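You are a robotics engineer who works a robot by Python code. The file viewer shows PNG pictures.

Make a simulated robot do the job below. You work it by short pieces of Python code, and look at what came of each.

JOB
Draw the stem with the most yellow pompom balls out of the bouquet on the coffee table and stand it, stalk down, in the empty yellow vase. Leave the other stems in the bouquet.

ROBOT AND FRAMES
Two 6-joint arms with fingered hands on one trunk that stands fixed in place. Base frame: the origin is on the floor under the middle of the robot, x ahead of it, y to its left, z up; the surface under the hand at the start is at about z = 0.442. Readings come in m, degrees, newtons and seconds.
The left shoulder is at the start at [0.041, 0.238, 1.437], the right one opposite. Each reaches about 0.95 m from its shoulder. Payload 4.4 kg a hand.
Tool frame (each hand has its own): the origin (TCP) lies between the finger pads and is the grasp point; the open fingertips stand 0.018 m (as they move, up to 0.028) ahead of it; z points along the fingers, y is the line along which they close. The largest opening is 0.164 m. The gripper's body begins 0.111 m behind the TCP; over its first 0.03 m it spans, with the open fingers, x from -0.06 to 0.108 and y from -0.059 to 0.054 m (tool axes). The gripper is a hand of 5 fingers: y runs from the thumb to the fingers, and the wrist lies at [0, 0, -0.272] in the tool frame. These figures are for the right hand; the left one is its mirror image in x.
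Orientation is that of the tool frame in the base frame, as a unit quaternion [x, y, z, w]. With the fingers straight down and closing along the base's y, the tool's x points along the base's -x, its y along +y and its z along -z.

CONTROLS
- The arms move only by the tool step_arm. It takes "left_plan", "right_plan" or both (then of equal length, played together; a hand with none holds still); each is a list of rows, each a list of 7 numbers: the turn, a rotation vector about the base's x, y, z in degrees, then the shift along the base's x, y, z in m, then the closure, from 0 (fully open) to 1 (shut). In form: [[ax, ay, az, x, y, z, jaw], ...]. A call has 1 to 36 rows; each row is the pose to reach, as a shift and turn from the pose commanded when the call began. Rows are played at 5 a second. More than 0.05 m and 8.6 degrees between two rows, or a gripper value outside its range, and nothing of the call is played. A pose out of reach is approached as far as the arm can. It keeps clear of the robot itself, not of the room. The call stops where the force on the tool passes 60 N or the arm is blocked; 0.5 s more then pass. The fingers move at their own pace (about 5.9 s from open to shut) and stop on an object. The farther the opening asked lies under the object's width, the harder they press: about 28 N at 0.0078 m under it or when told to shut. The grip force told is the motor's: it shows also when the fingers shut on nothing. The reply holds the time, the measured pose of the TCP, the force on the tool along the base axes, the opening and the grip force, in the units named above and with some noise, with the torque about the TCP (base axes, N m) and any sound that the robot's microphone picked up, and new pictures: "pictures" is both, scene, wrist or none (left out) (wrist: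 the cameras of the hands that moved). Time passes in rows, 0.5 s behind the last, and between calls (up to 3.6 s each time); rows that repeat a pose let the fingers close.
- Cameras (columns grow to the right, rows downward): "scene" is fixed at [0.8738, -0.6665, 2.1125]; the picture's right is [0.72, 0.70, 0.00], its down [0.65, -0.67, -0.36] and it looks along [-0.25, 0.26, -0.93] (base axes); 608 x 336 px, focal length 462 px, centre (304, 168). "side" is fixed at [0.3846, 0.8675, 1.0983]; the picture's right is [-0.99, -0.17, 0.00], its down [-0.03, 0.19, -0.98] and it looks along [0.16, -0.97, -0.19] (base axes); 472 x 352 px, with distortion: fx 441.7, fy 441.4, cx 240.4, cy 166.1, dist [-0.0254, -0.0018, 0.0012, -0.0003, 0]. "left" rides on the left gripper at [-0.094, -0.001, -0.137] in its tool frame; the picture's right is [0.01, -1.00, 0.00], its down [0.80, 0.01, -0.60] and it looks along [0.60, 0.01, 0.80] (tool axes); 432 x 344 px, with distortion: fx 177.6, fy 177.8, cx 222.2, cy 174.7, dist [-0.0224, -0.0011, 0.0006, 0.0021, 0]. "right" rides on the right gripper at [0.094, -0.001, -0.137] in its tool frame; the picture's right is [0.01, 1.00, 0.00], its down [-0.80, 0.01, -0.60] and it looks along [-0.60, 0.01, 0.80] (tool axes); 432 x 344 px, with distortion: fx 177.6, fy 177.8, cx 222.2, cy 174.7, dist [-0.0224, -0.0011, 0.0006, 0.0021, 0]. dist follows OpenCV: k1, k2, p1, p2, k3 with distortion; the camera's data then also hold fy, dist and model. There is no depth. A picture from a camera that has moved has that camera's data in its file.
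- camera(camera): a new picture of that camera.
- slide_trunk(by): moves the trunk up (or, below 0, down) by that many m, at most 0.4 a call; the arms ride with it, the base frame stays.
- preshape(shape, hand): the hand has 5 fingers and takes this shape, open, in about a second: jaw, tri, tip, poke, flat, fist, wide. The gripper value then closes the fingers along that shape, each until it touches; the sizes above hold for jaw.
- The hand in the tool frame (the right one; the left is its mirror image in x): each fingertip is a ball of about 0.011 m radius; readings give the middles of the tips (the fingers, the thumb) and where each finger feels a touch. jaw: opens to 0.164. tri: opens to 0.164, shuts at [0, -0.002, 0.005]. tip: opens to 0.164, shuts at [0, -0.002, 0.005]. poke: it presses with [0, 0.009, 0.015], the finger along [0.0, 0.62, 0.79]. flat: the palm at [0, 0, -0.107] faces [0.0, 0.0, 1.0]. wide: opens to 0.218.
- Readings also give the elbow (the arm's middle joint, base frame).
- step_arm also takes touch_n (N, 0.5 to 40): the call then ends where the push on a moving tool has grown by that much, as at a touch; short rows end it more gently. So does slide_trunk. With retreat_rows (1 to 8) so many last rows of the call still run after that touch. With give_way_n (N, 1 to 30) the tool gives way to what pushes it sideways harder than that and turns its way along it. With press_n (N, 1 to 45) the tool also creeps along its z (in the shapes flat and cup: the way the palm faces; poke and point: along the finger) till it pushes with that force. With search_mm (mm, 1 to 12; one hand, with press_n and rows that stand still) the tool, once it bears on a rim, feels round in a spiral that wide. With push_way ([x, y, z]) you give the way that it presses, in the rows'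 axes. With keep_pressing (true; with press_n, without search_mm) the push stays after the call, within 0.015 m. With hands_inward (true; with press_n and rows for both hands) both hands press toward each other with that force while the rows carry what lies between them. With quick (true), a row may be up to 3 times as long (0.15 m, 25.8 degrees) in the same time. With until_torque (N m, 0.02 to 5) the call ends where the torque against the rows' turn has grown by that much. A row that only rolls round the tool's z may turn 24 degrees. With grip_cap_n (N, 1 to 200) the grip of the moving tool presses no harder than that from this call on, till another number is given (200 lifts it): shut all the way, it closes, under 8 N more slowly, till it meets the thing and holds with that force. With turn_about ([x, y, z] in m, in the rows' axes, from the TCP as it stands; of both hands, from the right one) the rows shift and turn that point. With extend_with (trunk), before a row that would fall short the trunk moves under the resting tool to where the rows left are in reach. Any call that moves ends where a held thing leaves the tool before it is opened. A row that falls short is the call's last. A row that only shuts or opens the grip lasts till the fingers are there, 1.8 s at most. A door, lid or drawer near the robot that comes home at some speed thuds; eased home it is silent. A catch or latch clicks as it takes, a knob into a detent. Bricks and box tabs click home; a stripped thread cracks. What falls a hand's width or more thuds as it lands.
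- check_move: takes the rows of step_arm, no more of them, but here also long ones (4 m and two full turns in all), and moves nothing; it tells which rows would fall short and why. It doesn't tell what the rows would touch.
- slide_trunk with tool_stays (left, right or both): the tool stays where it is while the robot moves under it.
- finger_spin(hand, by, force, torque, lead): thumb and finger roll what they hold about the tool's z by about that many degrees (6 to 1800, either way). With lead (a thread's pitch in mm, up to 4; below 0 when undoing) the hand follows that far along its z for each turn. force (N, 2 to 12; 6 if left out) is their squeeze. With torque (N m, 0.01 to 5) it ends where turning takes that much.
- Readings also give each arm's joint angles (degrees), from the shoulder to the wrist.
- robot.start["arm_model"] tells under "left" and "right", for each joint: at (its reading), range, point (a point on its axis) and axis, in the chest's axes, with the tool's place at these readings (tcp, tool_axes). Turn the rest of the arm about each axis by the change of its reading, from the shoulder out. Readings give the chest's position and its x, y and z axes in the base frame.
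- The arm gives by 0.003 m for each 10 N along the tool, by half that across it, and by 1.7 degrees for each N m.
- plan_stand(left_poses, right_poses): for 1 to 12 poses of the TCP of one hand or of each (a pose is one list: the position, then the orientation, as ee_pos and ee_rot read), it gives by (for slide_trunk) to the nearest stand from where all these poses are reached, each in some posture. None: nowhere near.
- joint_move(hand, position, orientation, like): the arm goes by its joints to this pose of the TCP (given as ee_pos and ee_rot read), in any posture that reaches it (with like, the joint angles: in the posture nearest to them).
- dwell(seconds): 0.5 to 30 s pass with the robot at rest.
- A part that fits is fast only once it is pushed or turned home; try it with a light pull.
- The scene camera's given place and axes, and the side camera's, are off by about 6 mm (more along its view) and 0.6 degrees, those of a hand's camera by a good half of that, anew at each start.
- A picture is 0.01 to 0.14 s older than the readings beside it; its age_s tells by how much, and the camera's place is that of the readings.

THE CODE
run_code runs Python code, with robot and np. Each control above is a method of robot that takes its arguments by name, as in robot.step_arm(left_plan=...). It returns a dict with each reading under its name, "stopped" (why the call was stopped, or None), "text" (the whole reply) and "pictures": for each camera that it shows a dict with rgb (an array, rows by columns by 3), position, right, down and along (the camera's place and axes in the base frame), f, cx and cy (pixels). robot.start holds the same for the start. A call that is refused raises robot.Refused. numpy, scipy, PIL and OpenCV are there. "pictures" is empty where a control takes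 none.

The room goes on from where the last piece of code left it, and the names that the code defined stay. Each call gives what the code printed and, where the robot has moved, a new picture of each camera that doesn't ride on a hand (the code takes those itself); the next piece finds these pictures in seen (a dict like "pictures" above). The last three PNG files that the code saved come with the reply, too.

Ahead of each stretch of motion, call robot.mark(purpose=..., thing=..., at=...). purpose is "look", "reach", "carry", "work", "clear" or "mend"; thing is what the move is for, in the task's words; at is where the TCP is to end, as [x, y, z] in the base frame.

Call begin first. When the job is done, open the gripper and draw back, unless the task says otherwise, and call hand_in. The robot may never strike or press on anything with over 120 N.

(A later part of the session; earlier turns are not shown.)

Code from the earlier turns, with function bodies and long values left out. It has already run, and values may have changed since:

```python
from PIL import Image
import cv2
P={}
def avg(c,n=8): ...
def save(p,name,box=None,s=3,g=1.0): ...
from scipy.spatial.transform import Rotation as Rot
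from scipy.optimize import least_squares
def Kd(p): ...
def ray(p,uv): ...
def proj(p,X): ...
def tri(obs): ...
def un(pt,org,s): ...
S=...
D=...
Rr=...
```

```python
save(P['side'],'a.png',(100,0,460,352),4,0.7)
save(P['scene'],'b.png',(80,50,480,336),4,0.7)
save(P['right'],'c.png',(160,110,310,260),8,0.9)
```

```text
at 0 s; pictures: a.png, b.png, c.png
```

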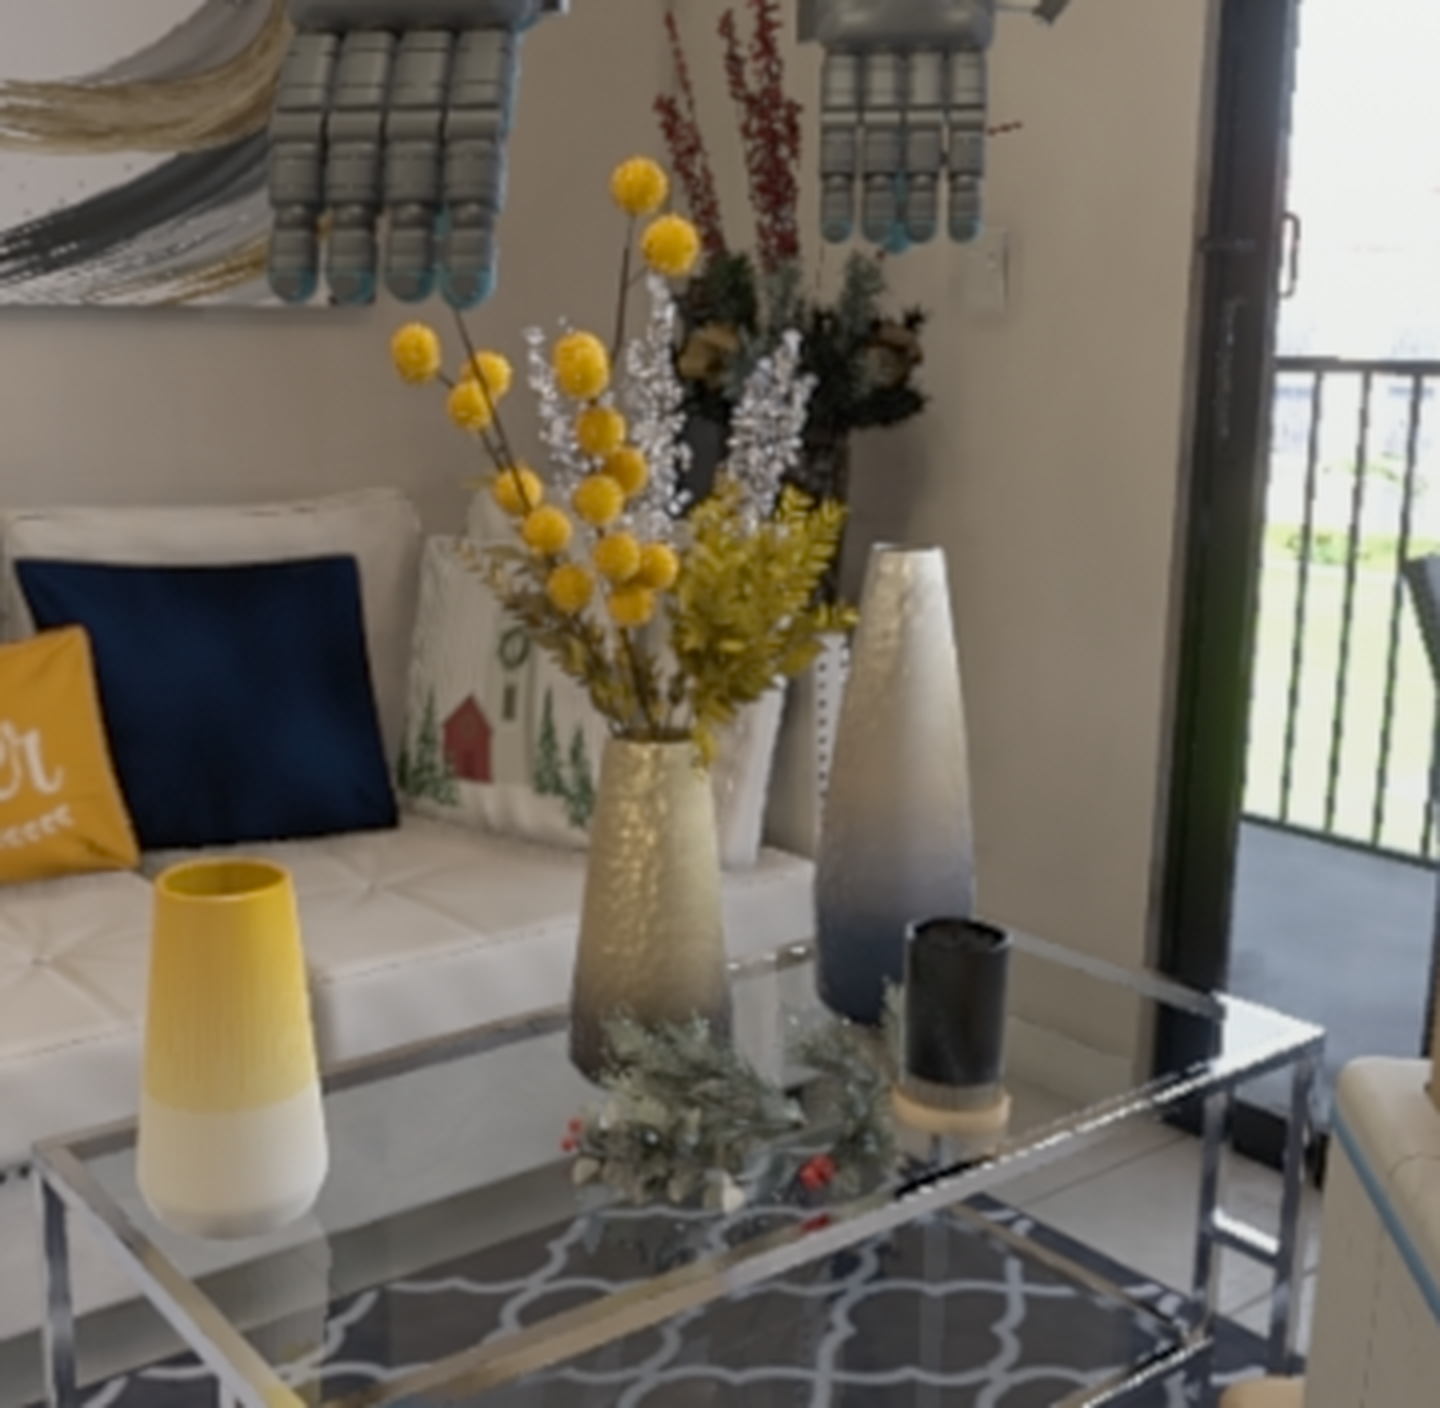

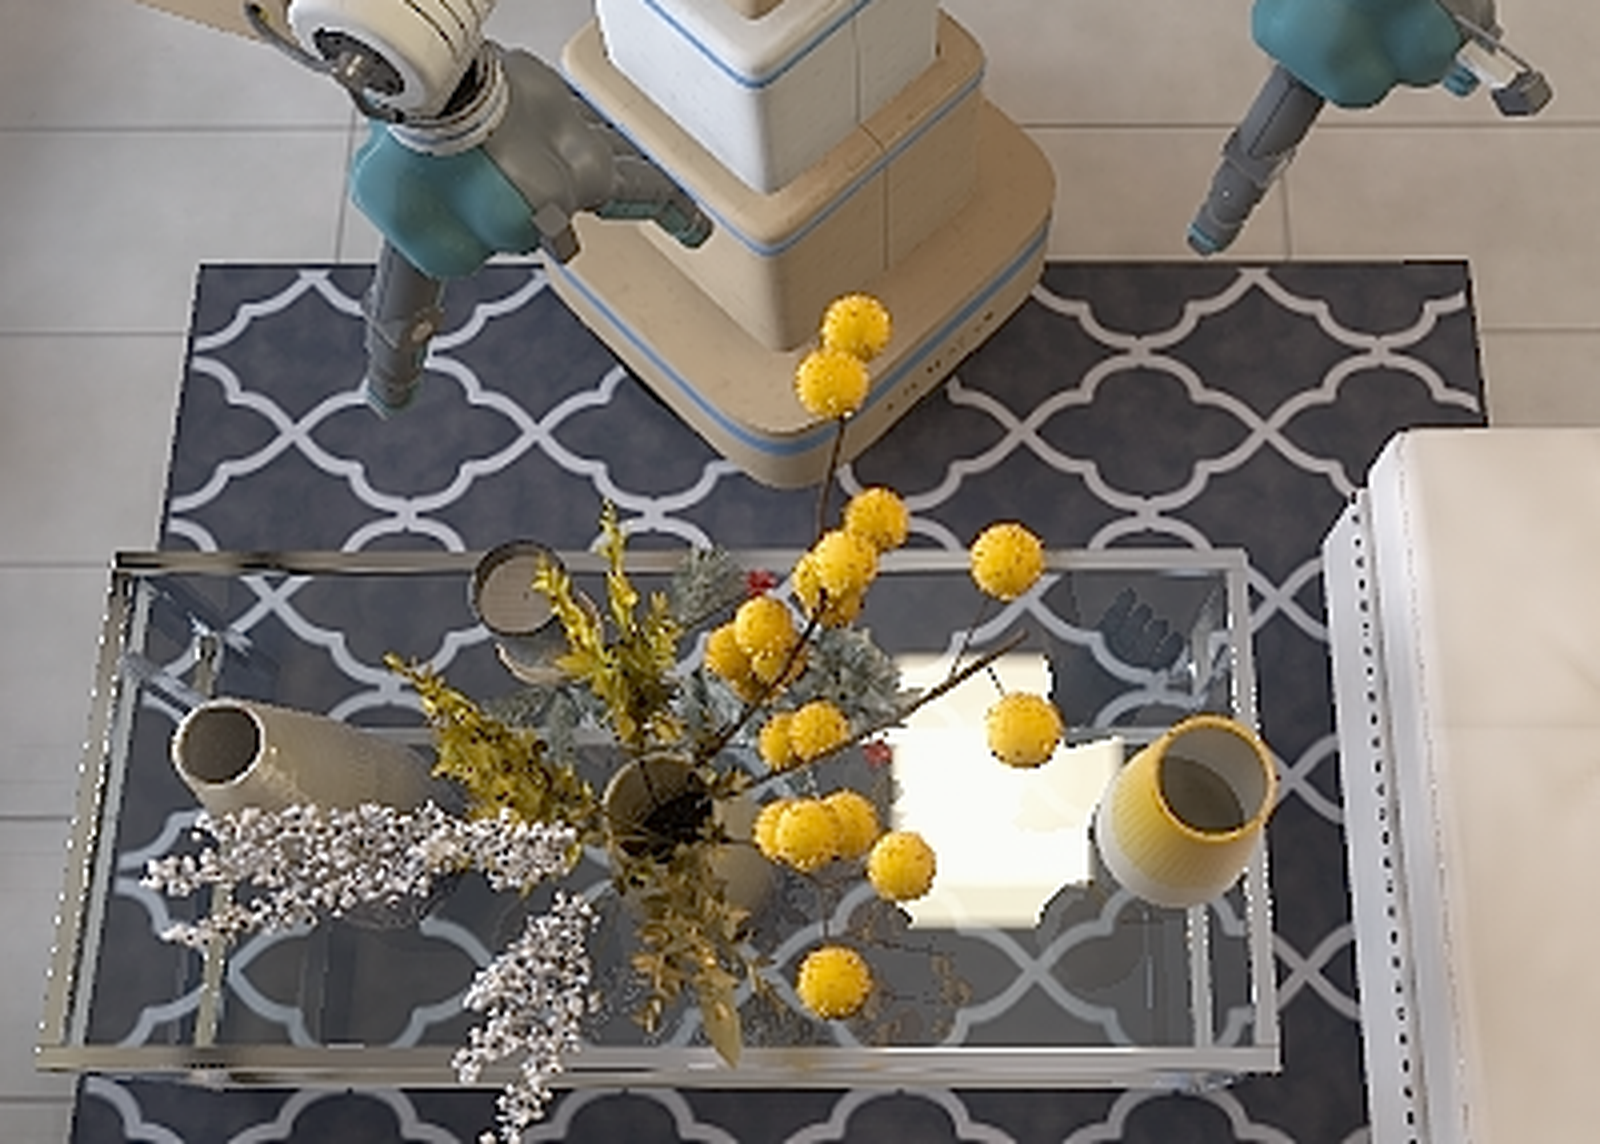

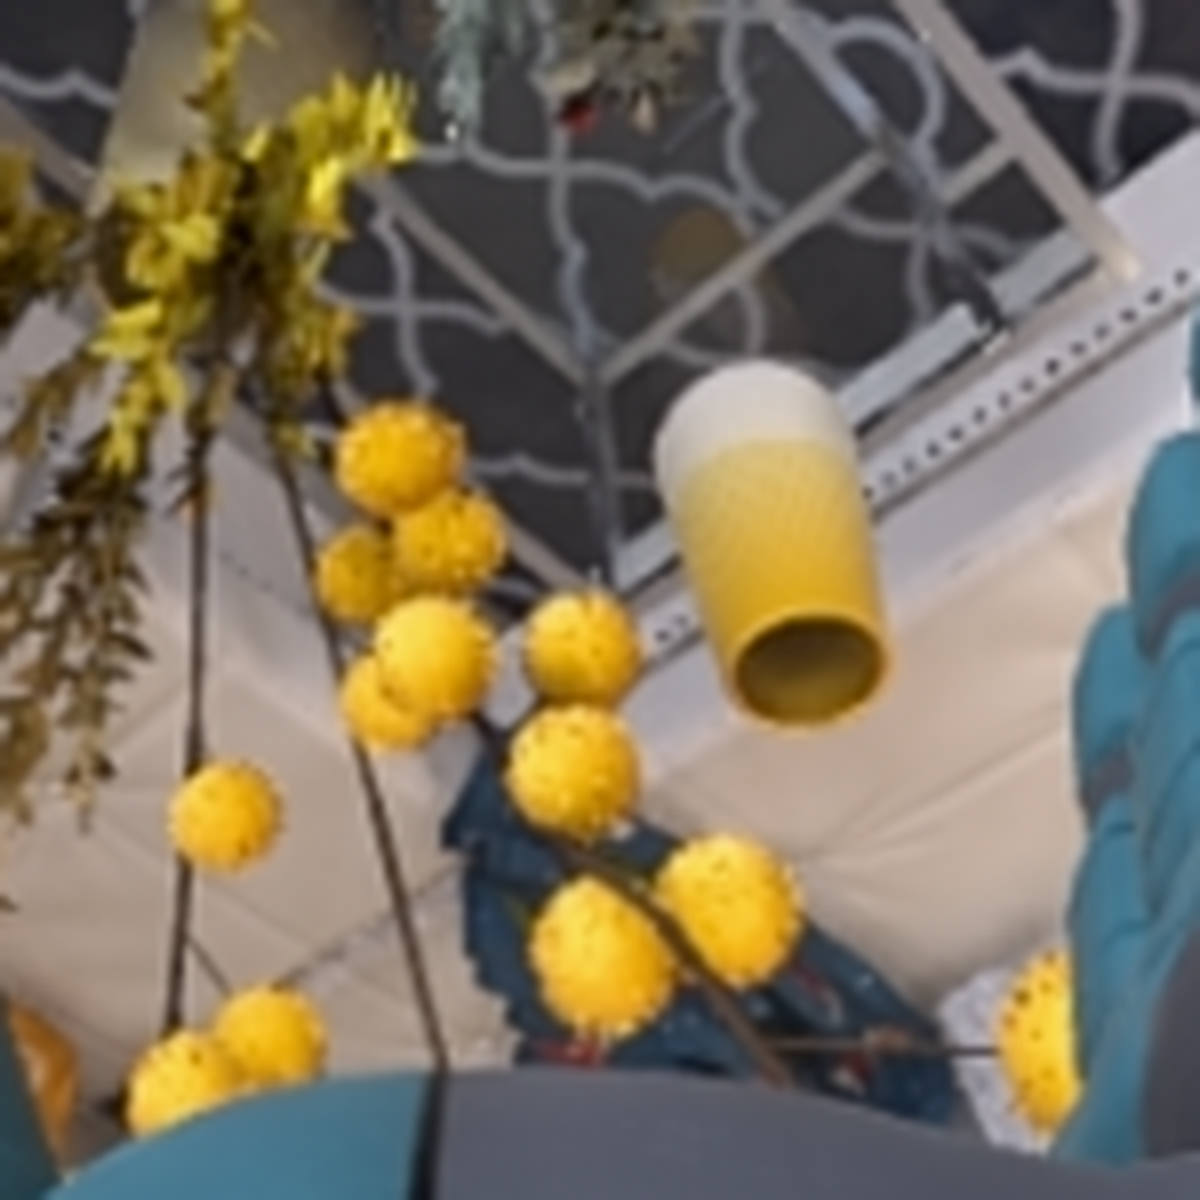

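```python
st=robot.start
def tips(r,h):
    return np.array(r[h+'_ee_pos'])+Rot.from_quat(r[h+'_ee_rot']).apply(np.array(r[h+'_fingertips']))
TL,TR=tips(st,'left'),tips(st,'right')
sd=lambda *p: un(p,(100,0),4); sc=lambda *p: un(p,(80,50),4); r8=lambda *p: un(p,(160,110),8); x3=lambda *p: un(p,(0,0),3)
known=[('side',TL[0],sd(293,281)),('side',TL[1],sd(351,281)),('side',TL[2],sd(409,280)),('side',TL[3],sd(467,280)),
('side',TR[3],sd(837,227)),('side',TR[2],sd(878,227)),('side',TR[1],sd(920,227)),('side',TR[0],sd(963,226)),
('scene',TR[4],sc(391,394)),('scene',TL[4],sc(1208,234))]
for c,X,u in known: print(c,proj(P[c],X)[0]-u)
pts={
'A1':dict(scene=S[0],side=D[1]),'A2':dict(scene=S[1],side=D[0]),
'A3':dict(scene=S[2],side=D[3],right=r8(729,909)),'A4':dict(scene=S[3],side=D[2],right=r8(603,955)),
'A5':dict(scene=S[4],side=D[4],right=r8(573,770)),'A6':dict(scene=S[5],side=D[6],right=r8(583,648)),
'A7':dict(scene=S[6],side=D[5],right=r8(434,657)),'A8':dict(scene=S[7],side=D[8],right=r8(398,459)),
'A9':dict(scene=S[8],side=D[7],right=r8(448,540)),'A10':dict(scene=S[9],side=D[9]),
'B1':dict(scene=S[12],side=D[15],right=r8(393,699)),'B2':dict(scene=S[13],side=D[16],right=r8(365,574)),
'C1':dict(scene=S[14],side=D[12],right=r8(188,1092)),'C2':dict(scene=S[15],side=D[14],right=r8(226,816)),'C3':dict(scene=S[16],side=D[13],right=r8(268,1039)),
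'yv':dict(scene=sc(1215,778),side=sd(224,880),right=r8(808,668)),
'tall':dict(scene=sc(218,744),side=sd(908,546),right=x3(226,251)),
'cand':dict(scene=sc(518,590),side=sd(959,934),right=x3(590,154)),
'bv':dict(scene=sc(660,808),side=sd(656,736)),
'berry':dict(scene=sc(761,582),side=sd(817,1171),right=x3(724,243),left=x3(893,383)),
'berry2':dict(scene=sc(878,752),side=sd(572,1135),left=x3(956,244)),
'c1':dict(scene=sc(114,552),side=sd(1325,1029)),
'c2':dict(scene=sc(1246,549),left=x3(670,142),right=r8(1140,272)),
'c3':dict(scene=sc(1279,1068),side=sd(33,1147)),
'rug':dict(scene=sc(1468,261),left=x3(357,196),right=x3(1124,314)),
'rug2':dict(scene=sc(199,265),left=x3(816,605)),
}
cams=['scene','side','left','right']
def corr(p,x):
    q=dict(p); R=Rot.from_rotvec(x[:3])
    for k in ['right','down','along']: q[k]=R.apply(p[k])
    q['position']=p['position']+x[3:]; return q
names=list(pts); X0=np.array([tri([(P[c],u) for c,u in pts[n].items()])[0] for n in names])
def res(v):
    Q={c:corr(P[c],v[6*i:6*i+6]) for i,c in enumerate(cams)}; X=v[24:].reshape(-1,3); r=[]
    for i,c in enumerate(cams):
        k=1 if i<2 else .55
        r+=list(v[6*i:6*i+3]/np.radians(.45*k))+list(v[6*i+3:6*i+6]/(.006*k))
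    for c,Xk,u in known: r+=list((proj(Q[c],Xk)[0]-u)/1.0)
    for n,x in zip(names,X):
        for c,u in pts[n].items(): r+=list((proj(Q[c],x)[0]-u)/(.5 if n[0] in 'ABC' else .8))
    return np.array(r)
sol=least_squares(res,np.r_[np.zeros(24),X0.ravel()],loss='soft_l1')
v=sol.x; CX={c:v[6*i:6*i+6] for i,c in enumerate(cams)}; Q={c:corr(P[c],CX[c]) for c in cams}
for c in cams: print(c,np.degrees(CX[c][:3]),CX[c][3:])
W=dict(zip(names,v[24:].reshape(-1,3)))
for n in names: print(n,W[n],[ (c,(proj(Q[c],W[n])[0]-u).round(1).tolist()) for c,u in pts[n].items()])
for c,X,u in known: print(c,proj(Q[c],X)[0]-u)
```

```text
side [-2.8744  1.6106]
side [-2.7332  2.3695]
side [-2.7419  1.6776]
side [-2.2205  1.9076]
side [-3.6888  0.4344]
side [-3.2314  0.5886]
side [-3.2984 -0.0283]
side [-3.2225  0.4869]
scene [-5.7184 -2.6814]
scene [-3.981  -4.3893]
scene [-0.3406  0.1665  0.503 ] [-0.0064  0.0048  0.0062]
side [-0.0013  0.3757  0.2654] [ 0.002  -0.0023 -0.0017]
left [0.228  0.03   0.0144] [0.0006 0.0006 0.0009]
right [0.0927 0.0559 0.1062] [-0.0003  0.0023  0.003 ]
A1 [ 0.5242 -0.3577  1.15  ] [('scene', [0.0, 0.0]), ('side', [0.1, -0.0])]
A2 [ 0.5527 -0.4034  1.1927] [('scene', [-0.1, -0.1]), ('side', [-0.2, 0.1])]
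A3 [ 0.5927 -0.4118  1.062 ] [('scene', [-0.0, 0.1]), ('side', [0.0, -0.1]), ('right', [0.1, -0.0])]
A4 [ 0.5998 -0.4467  1.0721] [('scene', [-0.1, -0.1]), ('side', [-0.2, -0.1]), ('right', [-0.0, -0.1])]
A5 [ 0.5854 -0.4538  1.0179] [('scene', [0.2, -0.2]), ('side', [-0.1, -0.0]), ('right', [-0.3, -0.1])]
A6 [ 0.5855 -0.4476  0.9656] [('scene', [-0.3, -0.1]), ('side', [-0.1, 0.3]), ('right', [0.1, 0.3])]
A7 [ 0.5718 -0.4948  0.9855] [('scene', [-0.1, 0.1]), ('side', [0.3, 0.2]), ('right', [0.1, 0.3])]
A8 [ 0.55   -0.5105  0.9087] [('scene', [0.0, -0.2]), ('side', [-0.3, 0.0]), ('right', [-0.2, -0.1])]
A9 [ 0.5782 -0.4935  0.9176] [('scene', [-0.2, -0.5]), ('side', [-0.5, 0.2]), ('right', [-0.2, 0.1])]
A10 [ 0.5667 -0.5068  0.8797] [('scene', [0.1, 0.0]), ('side', [0.1, -0.0])]
B1 [ 0.6357 -0.5116  0.9362] [('scene', [-0.0, 0.4]), ('side', [0.1, -0.3]), ('right', [0.4, -0.2])]
B2 [ 0.6172 -0.5253  0.8882] [('scene', [0.2, 0.3]), ('side', [0.6, -0.1]), ('right', [0.1, -0.0])]
C1 [ 0.6974 -0.5739  1.0551] [('scene', [-0.0, -0.1]), ('side', [-0.0, 0.1]), ('right', [-0.1, 0.1])]
C2 [ 0.6715 -0.5735  0.9606] [('scene', [0.2, 0.0]), ('side', [-0.0, -0.2]), ('right', [-0.1, -0.2])]
C3 [ 0.7054 -0.5514  1.0304] [('scene', [0.0, 0.2]), ('side', [0.4, 0.0]), ('right', [0.2, 0.1])]
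yv [ 0.8331 -0.2936  0.7018] [('scene', [-0.4, -0.2]), ('side', [-0.5, -0.1]), ('right', [-0.0, -0.2])]
tall [ 0.3463 -0.7963  0.8941] [('scene', [0.3, -0.2]), ('side', [0.1, 0.4]), ('right', [-0.4, 0.2])]
cand [ 0.2975 -0.565   0.601 ] [('scene', [-0.2, -0.2]), ('side', [-0.2, 0.1]), ('right', [-0.0, 0.0])]
bv [ 0.5572 -0.6117  0.7474] [('scene', [0.1, 0.1]), ('side', [0.2, -0.0])]
berry [ 0.4039 -0.3924  0.4655] [('scene', [-0.3, 0.2]), ('side', [-0.1, -0.0]), ('right', [1.2, -0.3]), ('left', [0.3, -0.3])]
berry2 [ 0.597  -0.4275  0.4615] [('scene', [0.3, 0.3]), ('side', [0.4, -0.1]), ('left', [-0.1, 0.0])]
c1 [-0.0622 -0.8017  0.4475] [('scene', [0.1, 0.1]), ('side', [0.1, -0.1])]
c2 [ 0.7049 -0.0423  0.449 ] [('scene', [-0.0, 0.2]), ('left', [0.1, -0.0]), ('right', [0.4, -0.1])]
c3 [ 1.0346 -0.3759  0.4358] [('scene', [-0.0, -0.0]), ('side', [-0.0, -0.0])]
rug [0.6076 0.6167 0.0002] [('scene', [-0.3, 0.2]), ('left', [-0.7, 0.3]), ('right', [-0.3, 0.2])]
rug2 [-0.5426 -0.5285  0.0077] [('scene', [0.0, 0.2]), ('left', [-0.2, 0.3])]
side [-0.1055 -0.29  ]
side [0.0733 0.5633]
side [ 0.1173 -0.0408]
side [0.6885 0.2839]
side [-0.6526 -0.3312]
side [-0.1555 -0.1094]
side [-0.1766 -0.6629]
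side [-0.0578 -0.079 ]
scene [-0.209  -0.0868]
scene [ 0.975  -0.9649]
at 0 s; pictures: none, as the robot has not moved
```

```python
s7=lambda p: un(p,(220,115),7); d8=lambda p: un(p,(185,25),8)
def dense(pl,n=40):
    pl=np.array(pl); return np.concatenate([np.linspace(a,b,n,endpoint=False) for a,b in zip(pl[:-1],pl[1:])]+[pl[-1:]])
def trace(c1,l1,c2,l2):
    out=[]
    for u in l1:
        best=min((tri([(c1,u),(c2,w)]) for w in dense(l2)),key=lambda t:t[1][0])
        print(best[0],round(best[1][0],4)); out.append(best[0])
    return np.array(out)
Asc=[s7(p) for p in [(225,902),(248,878),(290,835),(330,795),(370,752),(400,708),(430,660),(457,600),(458,580),(455,470),(468,400),(480,340),(495,275),(505,230)]]
Asd=[d8(p) for p in [(630,1260),(600,1165),(568,1065),(520,862),(505,605),(545,530),(555,490),(568,380),(575,300),(585,235)]]
SA=trace(Q['side'],Asd,Q['scene'],Asc)
print('right'); SA2=trace(Q['right'],[r8(*p) for p in [(325,385),(340,415),(480,722),(505,752),(570,850),(650,910),(720,1000),(780,1075)]],Q['scene'],Asc)
print('B'); SB=trace(Q['side'],[d8(p) for p in [(500,1100),(425,920),(380,825),(320,670),(270,520),(232,422)]],Q['scene'],[s7(p) for p in [(250,945),(335,915),(430,878),(540,832),(620,785),(700,730),(815,655)]])
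save(P['side'],'a.png',(225,115,305,200),14,0.6)
save(P['scene'],'b.png',(215,185,305,275),13,0.6)
save(P['left'],'c.png',(342,70,432,200),9,0.7)
```

```text
[ 0.5365 -0.4204  0.7971] 0.0
[ 0.5661 -0.5616  0.804 ] 0.0
[ 0.5761 -0.5319  0.8509] 0.0
[ 0.5933 -0.51    0.9355] 0.0
[ 0.5925 -0.4603  1.0383] 0.0
[ 0.5751 -0.4426  1.0668] 0.0
[ 0.5703 -0.4339  1.0815] 0.0
[ 0.5636 -0.417   1.1207] 0.0
[ 0.56   -0.4057  1.1483] 0.0
[ 0.5556 -0.3949  1.17  ] 0.0004
right
[ 0.5709 -0.5443  0.8273] 0.0
[ 0.5745 -0.5372  0.8435] 0.0001
[ 0.5966 -0.4809  0.9875] 0.0
[ 0.5958 -0.473   1.0012] 0.0
[ 0.5873 -0.4551  1.0467] 0.0001
[ 0.5719 -0.4366  1.079 ] 0.0001
[ 0.5663 -0.4231  1.1092] 0.0
[ 0.5623 -0.4129  1.131 ] 0.0
B
[ 0.6079 -0.5585  0.8305] 0.0
[ 0.636  -0.536   0.9078] 0.0001
[ 0.6517 -0.5212  0.9476] 0.0001
[ 0.6729 -0.5048  1.01  ] 0.0001
[ 0.6895 -0.4902  1.0684] 0.0
[ 0.7006 -0.4738  1.1056] 0.0
at 0 s; pictures: a.png, b.png, c.png
```

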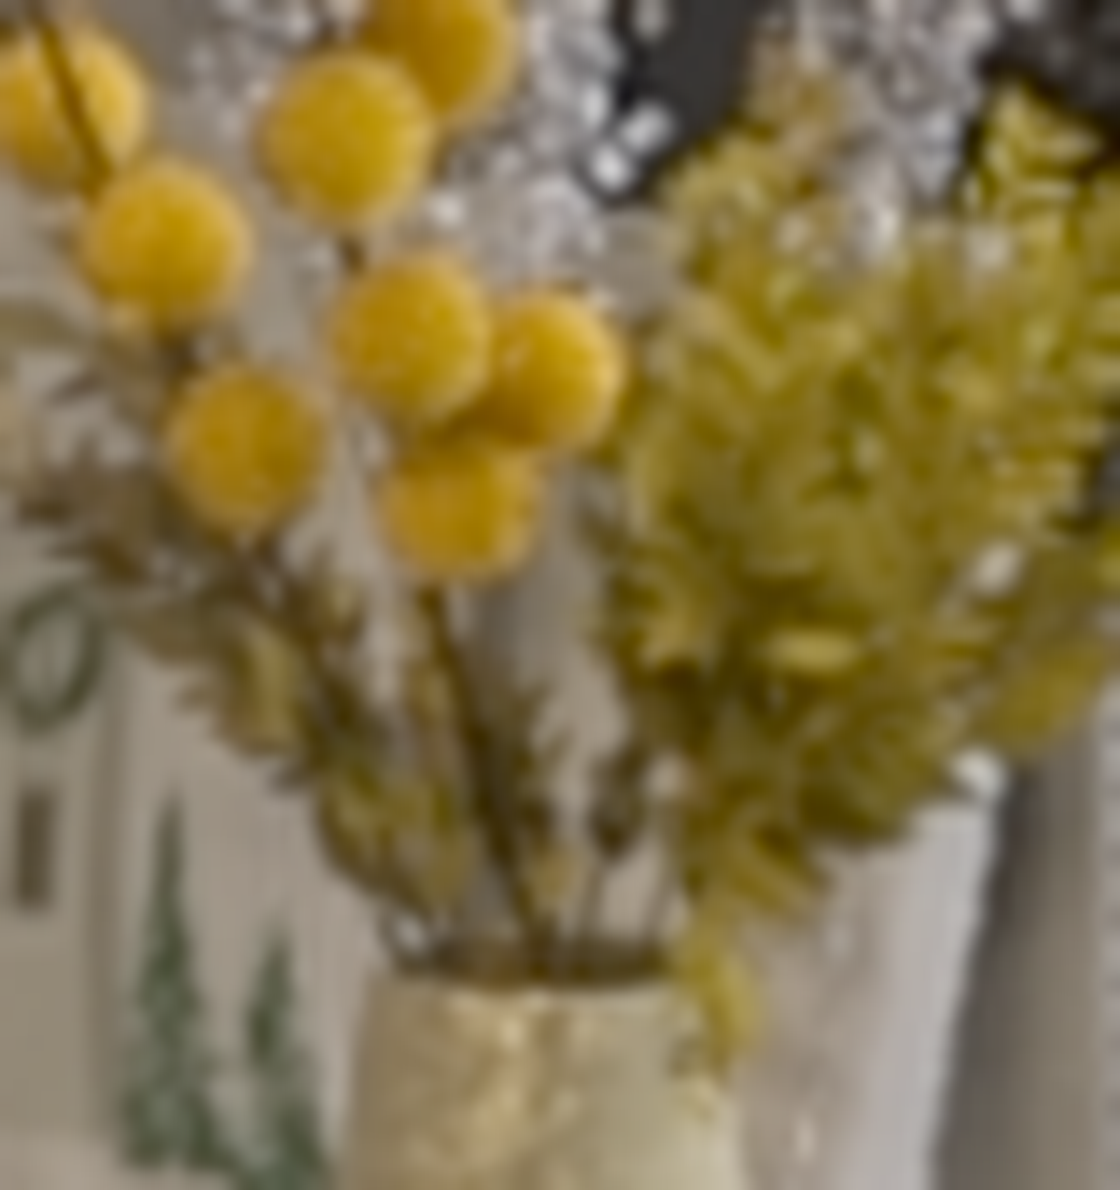

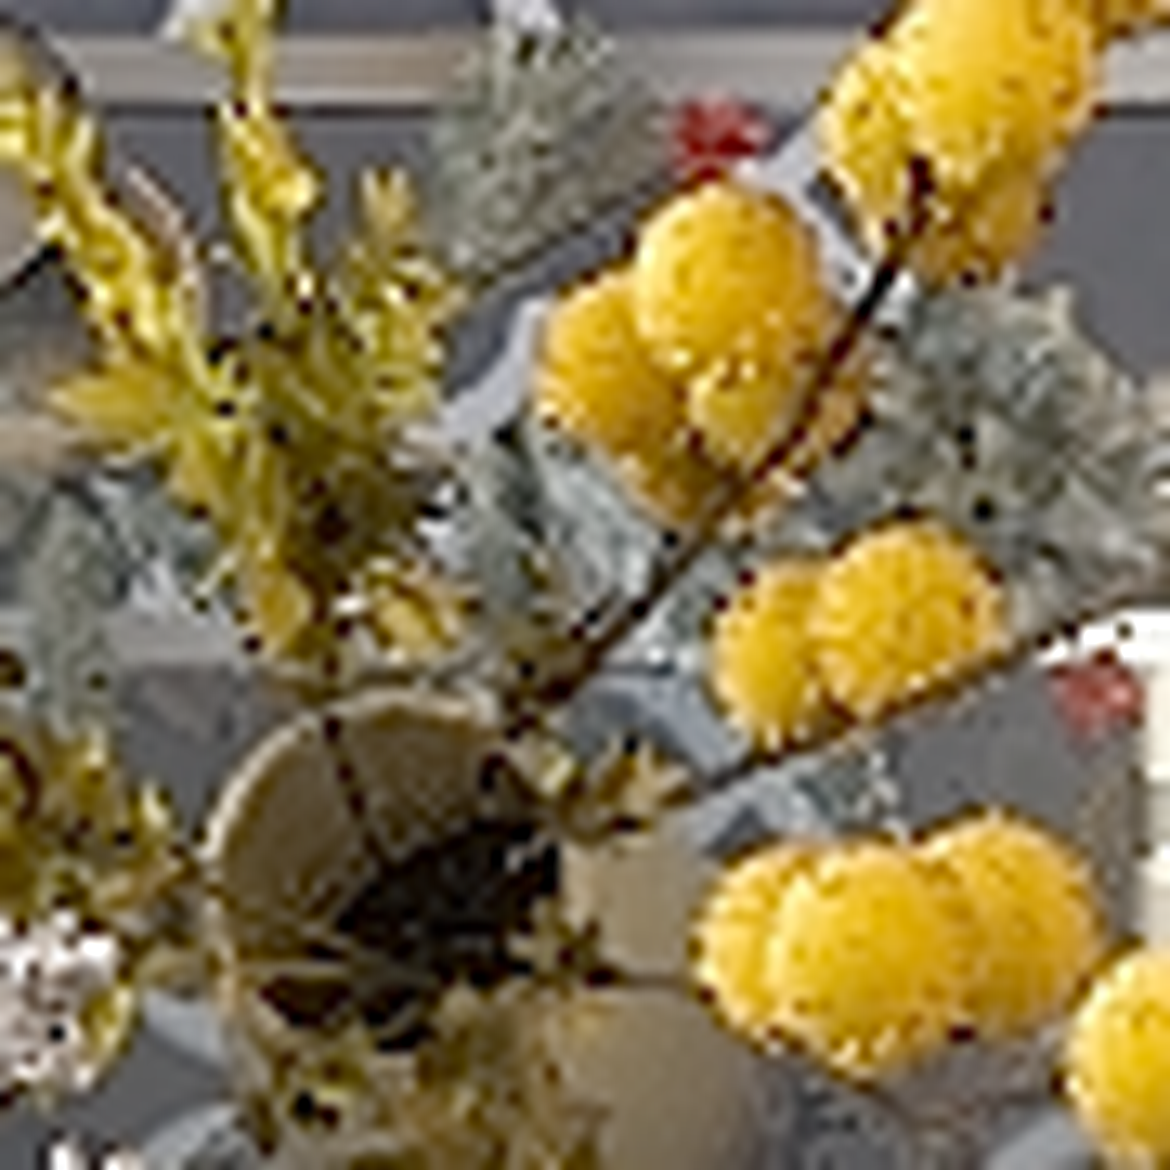

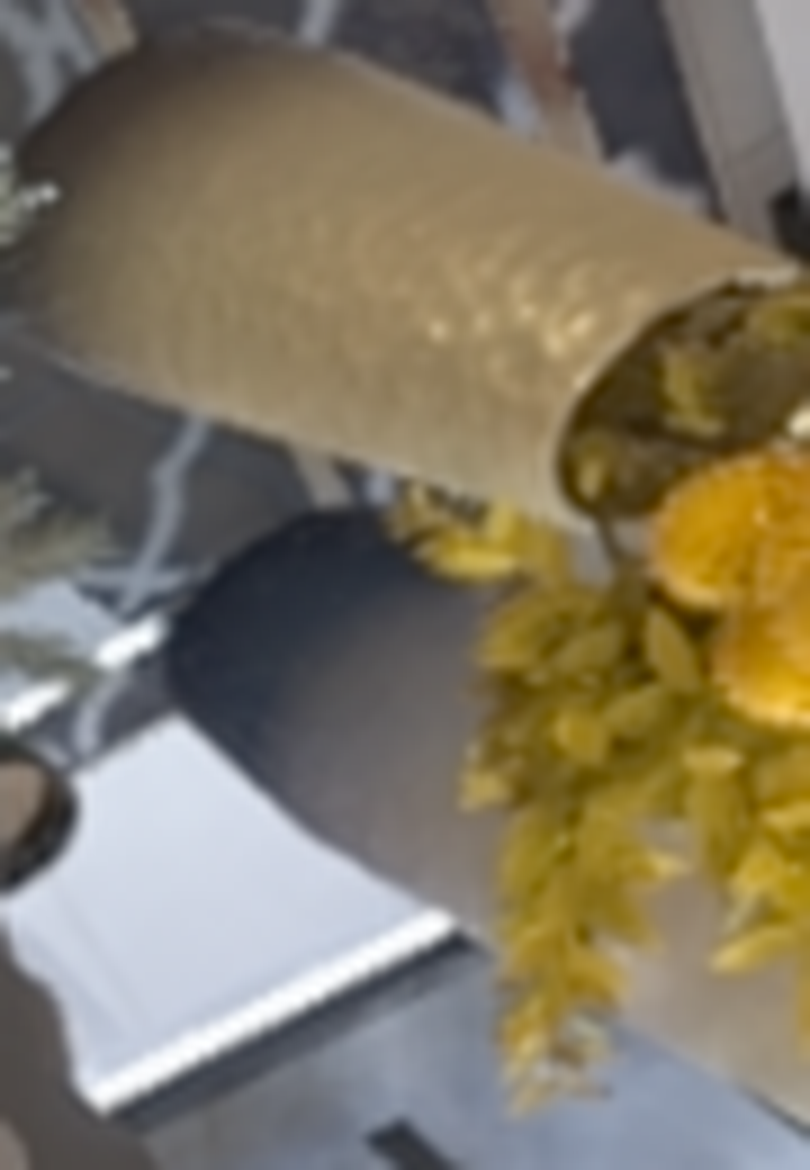

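```python
seg=np.vstack([SA[6:],SA2[5:]]); c0=seg.mean(0); u=np.linalg.svd(seg-c0)[2][0]; u*=np.sign(u[2]); print(c0,u,(seg-c0)-np.outer((seg-c0)@u,u))
def stalk(z): return c0+u*(z-c0[2])/u[2]
def frame(az,hand,up=True):
    h=np.array([np.cos(np.radians(az)),np.sin(np.radians(az)),0]); z=h+np.array([0,0,-(h@u)/u[2]]); z/=np.linalg.norm(z)
    x=u if (hand=='right')==up else -u
    return Rot.from_matrix(np.stack([x,np.cross(z,x),z],1))
AM=st['arm_model']; CP=np.array(st['chest position']); CA=np.array(st['chest axes']).T
def fk(h,q,cp=CP,ca=CA):
    m=AM[h]; R=np.eye(3); t=np.zeros(3); J=[]
    for i in range(7):
        a=np.array(m['axis'][i]); p=np.array(m['point'][i]); J.append(cp+ca@(R@p+t))
        Ri=Rot.from_rotvec(a*np.radians(q[i]-m['at'][i])).as_matrix()
        t=t+R@(p-Ri@p); R=R@Ri
    return cp+ca@(R@np.array(m['tcp'])+t), ca@R@np.array(m['tool_axes']).T, np.array(J)
for h in ['left','right']: print(fk(h,st[h+'_joint angles']))
def ik(h,pos,R,q0,dz=0):
    rg=np.array(AM[h]['range']); idx=[0,1,3,4,5,6]
    def f(x):
        q=np.zeros(7);q[idx]=x;p,Rm,_=fk(h,q,CP+[0,0,dz])
        return np.r_[p-pos,0.3*(Rot.from_matrix(Rm)*R.inv()).as_rotvec()]
    s=least_squares(f,np.clip(np.array(q0)[idx],rg[idx,0]+.1,rg[idx,1]-.1),bounds=(rg[idx,0],rg[idx,1]),x_scale=50)
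    q=np.zeros(7);q[idx]=s.x;return q,np.linalg.norm(s.fun)
g=stalk(1.12)
for h,az in [('left',-70),('left',-50),('left',-30),('right',-30),('right',0)]:
    R=frame(az,h); print(h,az,R.as_matrix()[:,2])
    for n in ['A1','A2','A3','A4','A5']: print('  ',n,R.inv().apply(W[n]-g))
    poses=[list(g+d)+list(R.as_quat()) for d in [-0.1*R.as_matrix()[:,2],np.zeros(3),np.array([0.03,0.13,0.35])]]
    print(robot.plan_stand(**{h+'_poses':poses})['text'])
    print(robot.plan_stand(**{h+'_poses':poses[:2]})['text'])
```

```text
[ 0.5643 -0.4177  1.1199] [-0.1541  0.4027  0.9023] [[-0.0005  0.0008 -0.0004]
 [-0.0005  0.0003 -0.0002]
 [ 0.0005 -0.0005  0.0003]
 [-0.0001  0.0004 -0.0002]
 [ 0.0005 -0.0005  0.0003]
 [ 0.0001 -0.0005  0.0002]
 [-0.0001 -0.0001  0.    ]]
(array([ 0.6249, -0.074 ,  1.1154]), array([[-0.9997, -0.0215, -0.0072],
       [-0.0217,  0.9993,  0.0298],
       [ 0.0066,  0.03  , -0.9995]]), array([[ 0.019 ,  0.1698,  1.4224],
       [ 0.0397,  0.237 ,  1.438 ],
       [ 0.1294,  0.193 ,  1.4021],
       [ 0.3457,  0.0817,  1.3472],
       [ 0.4411,  0.0297,  1.3398],
       [ 0.6268, -0.0822,  1.3873],
       [ 0.6265, -0.0805,  1.3323]]))
(array([ 0.3787, -0.5007,  1.1561]), array([[-1.    , -0.0005, -0.0062],
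       [-0.0006,  0.9998,  0.0166],
       [ 0.0062,  0.0166, -0.9998]]), array([[ 0.019 , -0.171 ,  1.4224],
       [ 0.0213, -0.2429,  1.4225],
       [ 0.0259, -0.3483,  1.4109],
       [ 0.0672, -0.5931,  1.387 ],
       [ 0.1752, -0.5844,  1.3986],
       [ 0.3804, -0.5053,  1.428 ],
       [ 0.3801, -0.5043,  1.3731]]))
left -70 [ 0.3086 -0.8479  0.4311]
   A1 [-0.0574 -0.0167 -0.0503]
   A2 [-0.0731 -0.0055  0.0156]
   A3 [ 0.0543  0.0284 -0.0212]
   A4 [0.0604 0.023  0.0148]
   A5 [ 0.1099  0.0068 -0.0069]
by: None
by: None
left -50 [ 0.5858 -0.6981  0.4116]
   A1 [-0.0574 -0.0002 -0.053 ]
   A2 [-0.0731 -0.0101  0.0131]
   A3 [ 0.0543  0.0336 -0.0113]
   A4 [0.0604 0.0173 0.0213]
   A5 [ 0.1099  0.0086 -0.0044]
by: None
by: None
left -30 [ 0.8119 -0.4688  0.3479]
   A1 [-0.0574  0.017  -0.0502]
   A2 [-0.0731 -0.0138  0.0091]
   A3 [0.0543 0.0354 0.0002]
   A4 [0.0604 0.0094 0.0257]
   A5 [ 0.1099  0.0095 -0.0014]
by: None
by: None
right -30 [ 0.8119 -0.4688  0.3479]
   A1 [ 0.0574 -0.017  -0.0502]
   A2 [0.0731 0.0138 0.0091]
   A3 [-0.0543 -0.0354  0.0002]
   A4 [-0.0604 -0.0094  0.0257]
   A5 [-0.1099 -0.0095 -0.0014]
by: 0.0
by: 0.0
right 0 [0.9857 0.     0.1683]
   A1 [ 0.0574 -0.0403 -0.0345]
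   A2 [0.0731 0.0165 0.0008]
   A3 [-0.0543 -0.0303  0.0183]
   A4 [-0.0604  0.0051  0.0269]
   A5 [-0.1099 -0.0089  0.0037]
by: 0.0
by: 0.0
at 0 s; pictures: scene, side
```

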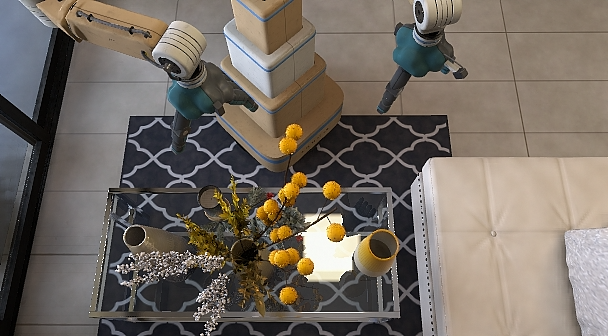

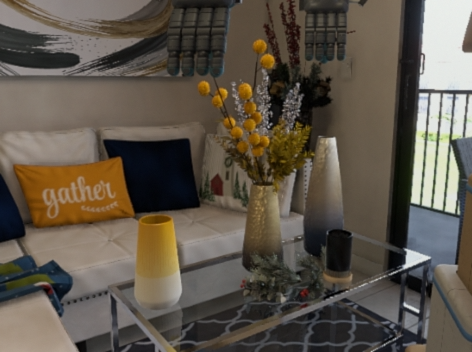

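```python
OFF={}
for h in ['left','right']:
    p,Rm,_=fk(h,st[h+'_joint angles']); Rd=Rot.from_quat(st[h+'_ee_rot']).as_matrix()@Rm.T
    OFF[h]=(np.array(st[h+'_ee_pos'])+Rd@(CP-p),Rd@CA); print(h,OFF[h])
def fk2(h,q,dz=0): return fk(h,q,OFF[h][0]+[0,0,dz],OFF[h][1])
def ik(h,pos,R,q0,dz=0):
    rg=np.array(AM[h]['range']); idx=[0,1,3,4,5,6]
    def f(x):
        q=np.zeros(7);q[idx]=x;p,Rm,_=fk2(h,q,dz)
        return np.r_[p-pos,0.3*(Rot.from_matrix(Rm)*R.inv()).as_rotvec()]
    s=least_squares(f,np.clip(np.array(q0,float)[idx],rg[idx,0]+.1,rg[idx,1]-.1),bounds=(rg[idx,0],rg[idx,1]),x_scale=50)
    q=np.zeros(7);q[idx]=s.x;return q,np.linalg.norm(s.fun)
def allik(h,pos,R,dz=0,n=25):
    rg=np.array(AM[h]['range']); out=[]; rs=np.random.RandomState(0)
    for i in range(n):
        q,e=ik(h,pos,R,rs.uniform(rg[:,0],rg[:,1]),dz)
        if e<1e-3 and not any(np.abs(q-o).max()<3 for o in out): out.append(q)
    return out
for az,up in [(-30,True),(-15,True),(0,True),(-30,False),(-45,False)]:
    R=frame(az,'right',up); z=R.as_matrix()[:,2]
    print(az,up,np.degrees((R*Rot.from_quat(st['right_ee_rot']).inv()).magnitude()))
    for nm,p in [('pre',g-.1*z),('g',g),('lift',g+[.03,.13,.36]),('over',np.array([.86,-.05,1.42])),('in',np.array([.85,-.1,1.12]))]:
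        for q in allik('right',p,R,n=12): print('   ',nm,q.round(),fk2('right',q)[2][3].round(2))
```

```text
left (array([-0.018 ,  0.0523,  1.4251]), array([[ 1.    ,  0.0017, -0.0104],
       [-0.0013,  0.9992,  0.0371],
       [ 0.0105, -0.0372,  0.9992]]))
right (array([-0.0183,  0.0496,  1.4271]), array([[ 0.9999,  0.0007, -0.0116],
       [-0.0003,  0.9994,  0.0339],
       [ 0.0116, -0.0339,  0.9993]]))
-30 True 171.8864447439265
    pre [ -15.   -1.    0.   94. -141.  -40. -147.] [-0.05 -0.22  1.08]
    pre [-15.  -1.   0.  94.  39.  40.  33.] [-0.05 -0.22  1.08]
    g [  -4.    9.    0.   89. -123.  -37. -158.] [ 0.02 -0.28  1.08]
    g [-4.  9.  0. 89. 57. 37. 22.] [ 0.02 -0.28  1.08]
    lift [ 24.  -5.   0. 127. -52. -47.  98.] [ 0.18 -0.18  1.12]
    lift [ 24.  -5.   0. 127. 128.  47. -82.] [ 0.18 -0.18  1.12]
    over [ 82. -10.   0.  10.  76.  61.   3.] [ 0.35 -0.06  1.39]
-15 True 176.71871235089873
    pre [ -22.   12.    0.  102. -142.  -27. -135.] [-0.1  -0.29  1.1 ]
    pre [-22.  12.   0. 102.  38.  27.  45.] [-0.1  -0.29  1.1 ]
    g [  -8.   18.    0.   95. -126.  -24. -147.] [-0.01 -0.33  1.1 ]
    g [-8. 18.  0. 95. 54. 24. 33.] [-0.01 -0.33  1.1 ]
    lift [ 23.  15.   0. 134. -23. -58.  94.] [ 0.19 -0.3   1.13]
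    lift [ 23.  15.   0. 134. 157.  58. -86.] [ 0.19 -0.3   1.13]
    over [ 59.  -9.   0.  56. -85. -37. 146.] [ 0.32 -0.11  1.26]
    over [ 59.  -9.   0.  56.  95.  37. -34.] [ 0.32 -0.11  1.26]
0 True 164.7507185808007
    pre [ -25.   31.    0.  104. -150.  -22. -112.] [-0.12 -0.4   1.15]
    pre [-25.  31.   0. 104.  30.  22.  68.] [-0.12 -0.4   1.15]
    g [ -11.   30.    0.   96. -150.  -15. -113.] [-0.03 -0.4   1.13]
    g [-11.  30.   0.  96.  30.  15.  67.] [-0.03 -0.4   1.13]
    lift [ 20.  45.   0. 135.   3. -57. 110.] [ 0.16 -0.46  1.22]
    over [ 53.  -4.   0.  70. -40. -28. 105.] [ 0.31 -0.15  1.24]
    in [  46.   -3.    0.   29. -150.  -30. -139.] [ 0.29 -0.17  1.2 ]
    in [46. -3.  0. 29. 30. 30. 41.] [ 0.29 -0.17  1.2 ]
-30 False 110.97141333088199
    pre [ -15.   -1.    0.   94. -141.  -40.   33.] [-0.05 -0.22  1.08]
    pre [ -15.   -1.    0.   94.   39.   40. -147.] [-0.05 -0.22  1.08]
    g [  -4.    9.    0.   89. -123.  -37.   22.] [ 0.02 -0.28  1.08]
    g [  -4.    9.    0.   89.   57.   37. -158.] [ 0.02 -0.28  1.08]
    lift [ 24.  -5.   0. 127. -52. -47. -82.] [ 0.18 -0.18  1.12]
    lift [ 24.  -5.   0. 127. 128.  47.  98.] [ 0.18 -0.18  1.12]
    over [  82.  -10.    0.   10. -104.  -61.    3.] [ 0.35 -0.06  1.39]
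-45 False 116.98984920933133
    pre [  -5.   -8.    0.   81. -137.  -57.   26.] [ 0.01 -0.18  1.08]
    pre [  -5.   -8.    0.   81.   43.   57. -154.] [ 0.01 -0.18  1.08]
    g [   4.    3.    0.   79. -122.  -54.   19.] [ 0.07 -0.24  1.08]
    g [   4.    3.    0.   79.   58.   54. -161.] [ 0.07 -0.24  1.08]
    lift [ 28. -13.   0. 115. -85. -46. -60.] [ 0.19 -0.13  1.13]
    lift [ 28. -13.   0. 116.  95.  46. 120.] [ 0.19 -0.13  1.13]
at 0 s; pictures: none, as the robot has not moved
```

```python
for nm,o in dict(f1=[('scene',sc(610,505)),('right',x3(562,308))],f2=[('scene',sc(543,560)),('right',r8(115,470))],f3=[('scene',sc(660,597)),('right',r8(410,90))],f4=[('scene',sc(390,660)),('right',x3(381,352))],w1=[('scene',sc(148,878)),('side',sd(790,335))]).items():
    print(nm,tri([(Q[c],x) for c,x in o]))
stalkA=np.array([[0.556,-0.579,0.75],[0.566,-0.558,0.804],[0.576,-0.534,0.851],[0.593,-0.503,0.9355],[0.5966,-0.481,0.9875],[0.5915,-0.46,1.036],[0.575,-0.4426,1.067],[0.5556,-0.395,1.17]])
OB=[(W[n],.02) for n in names if n[0] in 'ABC']+[(p,.003) for p in dense(stalkA,4)]+[(p,.003) for p in dense(SB,4)]+[(np.array([.47,-.58,.87]),.1),(np.array([.45,-.68,.87]),.1),(np.array([.44,-.85,1.02]),.06),(np.array([.346,-.796,.86]),.06)]
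def handpts(side=1):
    L=[]
    for x in [-.043,-.014,.014,.043]:
        for t in np.linspace(0,1,6): L.append(((x,.05+.043*min(1,t*1.4),-.107+.114*t),.014))
    for t in np.linspace(0,1,6): L.append(((0,-.05-.046*min(1,t*1.4),-.107+.11*t),.016))
    for x in [-.03,.03]:
        for y in [-.025,.025]: L.append(((x,y,-.14),.042))
    L+=[((.094*side,0,-.137),.025),((0,0,-.2),.045),((0,0,-.27),.06)]
    return np.array([l[0] for l in L]),np.array([l[1] for l in L])
HP,HR=handpts()
def clear(p,Rm,ob=None):
    ob=ob or OB
    X=p+HP@Rm.T; O=np.array([o[0] for o in ob]); r=np.array([o[1] for o in ob])
    d=np.linalg.norm(X[:,None]-O[None],axis=2)-HR[:,None]-r[None]; i,j=np.unravel_index(d.argmin(),d.shape); return round(d.min(),3),O[j]
q0=np.array(st['right_joint angles'])
for az,back in [(-30,.13),(-20,.14),(-20,.18)]:
    R=frame(az,'right'); z=R.as_matrix()[:,2]; pre=g-back*z
    q1,e=ik('right',pre,R,[-15,-1,0,94,39,40,33]); print(az,back,pre,q1.round(),e, robot.plan_stand(right_poses=[list(pre)+list(R.as_quat())])['text'])
    for t in np.linspace(0,1,11):
        p,Rm,J=fk2('right',q0+(q1-q0)*t); print('  ',p,Rm[:,2].round(2),clear(p,Rm))
```

```text
f1 (array([ 0.3963, -0.5262,  0.9043]), [np.float64(0.031733851130185085), np.float64(0.03173385113018509)])
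f2 (array([ 0.4616, -0.5671,  1.0428]), [np.float64(0.002824538084863649), np.float64(0.0028245380848638695)])
f3 (array([ 0.4567, -0.5086,  0.8128]), [np.float64(0.00020529872854587342), np.float64(0.00020529872854595574)])
f4 (array([ 0.4028, -0.6777,  0.9422]), [np.float64(9.614688798820405e-06), np.float64(9.614688798724351e-06)])
w1 (array([ 0.4625, -0.8493,  1.0881]), [np.float64(0.0014507039047701386), np.float64(0.0014507039047700118)])
-30 0.13 [ 0.4587 -0.3568  1.0748] [-19.  -4.   0.  94.  33.  41.  37.] 2.2420255568169514e-13 by: 0.0
   [ 0.372  -0.4798  1.1706] [ 0.  0. -1.] (np.float64(0.08), array([ 0.5242, -0.3577,  1.15  ]))
   [ 0.4296 -0.4466  1.1215] [ 0.21  0.14 -0.97] (np.float64(0.001), array([ 0.5242, -0.3577,  1.15  ]))
   [ 0.4809 -0.4166  1.0872] [ 0.41  0.25 -0.88] (np.float64(-0.024), array([ 0.5242, -0.3577,  1.15  ]))
   [ 0.5234 -0.3931  1.0655] [ 0.6   0.3  -0.74] (np.float64(-0.021), array([ 0.5242, -0.3577,  1.15  ]))
   [ 0.5546 -0.3776  1.0535] [ 0.76  0.3  -0.58] (np.float64(-0.02), array([ 0.5242, -0.3577,  1.15  ]))
   [ 0.5728 -0.3698  1.0484] [ 0.88  0.25 -0.4 ] (np.float64(-0.018), array([ 0.5242, -0.3577,  1.15  ]))
   [ 0.5768 -0.3679  1.0479] [ 0.97  0.14 -0.22] (np.float64(-0.023), array([ 0.5242, -0.3577,  1.15  ]))
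   [ 0.5663 -0.3689  1.0506] [ 1.    0.   -0.05] (np.float64(-0.012), array([ 0.5242, -0.3577,  1.15  ]))
   [ 0.5419 -0.3695  1.0559] [ 0.98 -0.16  0.1 ] (np.float64(0.011), array([ 0.5527, -0.4034,  1.1927]))
   [ 0.5052 -0.3664  1.0638] [ 0.92 -0.32  0.23] (np.float64(0.044), array([ 0.5242, -0.3577,  1.15  ]))
   [ 0.4587 -0.3568  1.0748] [ 0.81 -0.47  0.35] (np.float64(0.088), array([ 0.5242, -0.3577,  1.15  ]))
-20 0.14 [ 0.4387 -0.372   1.0782] [-25.   4.   0. 101.  30.  33.  47.] 5.873749623610307e-09 by: 0.0
   [ 0.372  -0.4798  1.1706] [ 0.  0. -1.] (np.float64(0.08), array([ 0.5242, -0.3577,  1.15  ]))
   [ 0.4215 -0.4513  1.1204] [ 0.19  0.12 -0.97] (np.float64(0.01), array([ 0.5242, -0.3577,  1.15  ]))
   [ 0.4649 -0.4248  1.0831] [ 0.38  0.21 -0.9 ] (np.float64(-0.015), array([ 0.5242, -0.3577,  1.15  ]))
   [ 0.5005 -0.403   1.0576] [ 0.55  0.27 -0.79] (np.float64(-0.017), array([ 0.5242, -0.3577,  1.15  ]))
   [ 0.5266 -0.3875  1.0423] [ 0.71  0.28 -0.65] (np.float64(-0.017), array([ 0.5242, -0.3577,  1.15  ]))
   [ 0.5417 -0.3786  1.0354] [ 0.84  0.24 -0.49] (np.float64(-0.013), array([ 0.5242, -0.3577,  1.15  ]))
   [ 0.5448 -0.3752  1.0351] [ 0.93  0.17 -0.32] (np.float64(-0.016), array([ 0.5242, -0.3577,  1.15  ]))
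   [ 0.5355 -0.3755  1.04  ] [ 0.99  0.06 -0.16] (np.float64(-0.004), array([ 0.5653, -0.4188,  1.1185]))
   [ 0.5138 -0.3769  1.0492] [ 1.   -0.06  0.01] (np.float64(0.02), array([ 0.5242, -0.3577,  1.15  ]))
   [ 0.481  -0.3766  1.062 ] [ 0.97 -0.2   0.16] (np.float64(0.06), array([ 0.5242, -0.3577,  1.15  ]))
   [ 0.4387 -0.372   1.0782] [ 0.9  -0.33  0.3 ] (np.float64(0.092), array([ 0.5242, -0.3577,  1.15  ]))
-20 0.18 [ 0.4029 -0.359   1.0662] [-30.   1.   0. 102.  22.  36.  53.] 3.2194100855039694e-08 by: 0.0
   [ 0.372  -0.4798  1.1706] [ 0.  0. -1.] (np.float64(0.08), array([ 0.5242, -0.3577,  1.15  ]))
   [ 0.4206 -0.4534  1.1159] [ 0.19  0.11 -0.97] (np.float64(0.013), array([ 0.5242, -0.3577,  1.15  ]))
   [ 0.4622 -0.4288  1.0743] [ 0.38  0.2  -0.9 ] (np.float64(-0.006), array([ 0.5242, -0.3577,  1.15  ]))
   [ 0.4948 -0.4087  1.0447] [ 0.56  0.24 -0.79] (np.float64(-0.004), array([ 0.5242, -0.3577,  1.15  ]))
   [ 0.517  -0.3943  1.0259] [ 0.71  0.25 -0.66] (np.float64(-0.007), array([ 0.5653, -0.4188,  1.1185]))
   [ 0.5273 -0.3856  1.0162] [ 0.84  0.21 -0.5 ] (np.float64(-0.009), array([ 0.5701, -0.4307,  1.0927]))
   [ 0.5251 -0.3812  1.0143] [ 0.93  0.13 -0.34] (np.float64(-0.004), array([ 0.5701, -0.4307,  1.0927]))
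   [ 0.5104 -0.3791  1.0191] [ 0.99  0.02 -0.17] (np.float64(0.011), array([ 0.5242, -0.3577,  1.15  ]))
   [ 0.4839 -0.3764  1.0297] [ 1.   -0.1  -0.01] (np.float64(0.035), array([ 0.5242, -0.3577,  1.15  ]))
   [ 0.4472 -0.3705  1.0456] [ 0.96 -0.22  0.15] (np.float64(0.083), array([ 0.5242, -0.3577,  1.15  ]))
   [ 0.4029 -0.359   1.0662] [ 0.9  -0.33  0.3 ] (np.float64(0.123), array([ 0.5242, -0.3577,  1.15  ]))
at 0 s; pictures: scene, side
```

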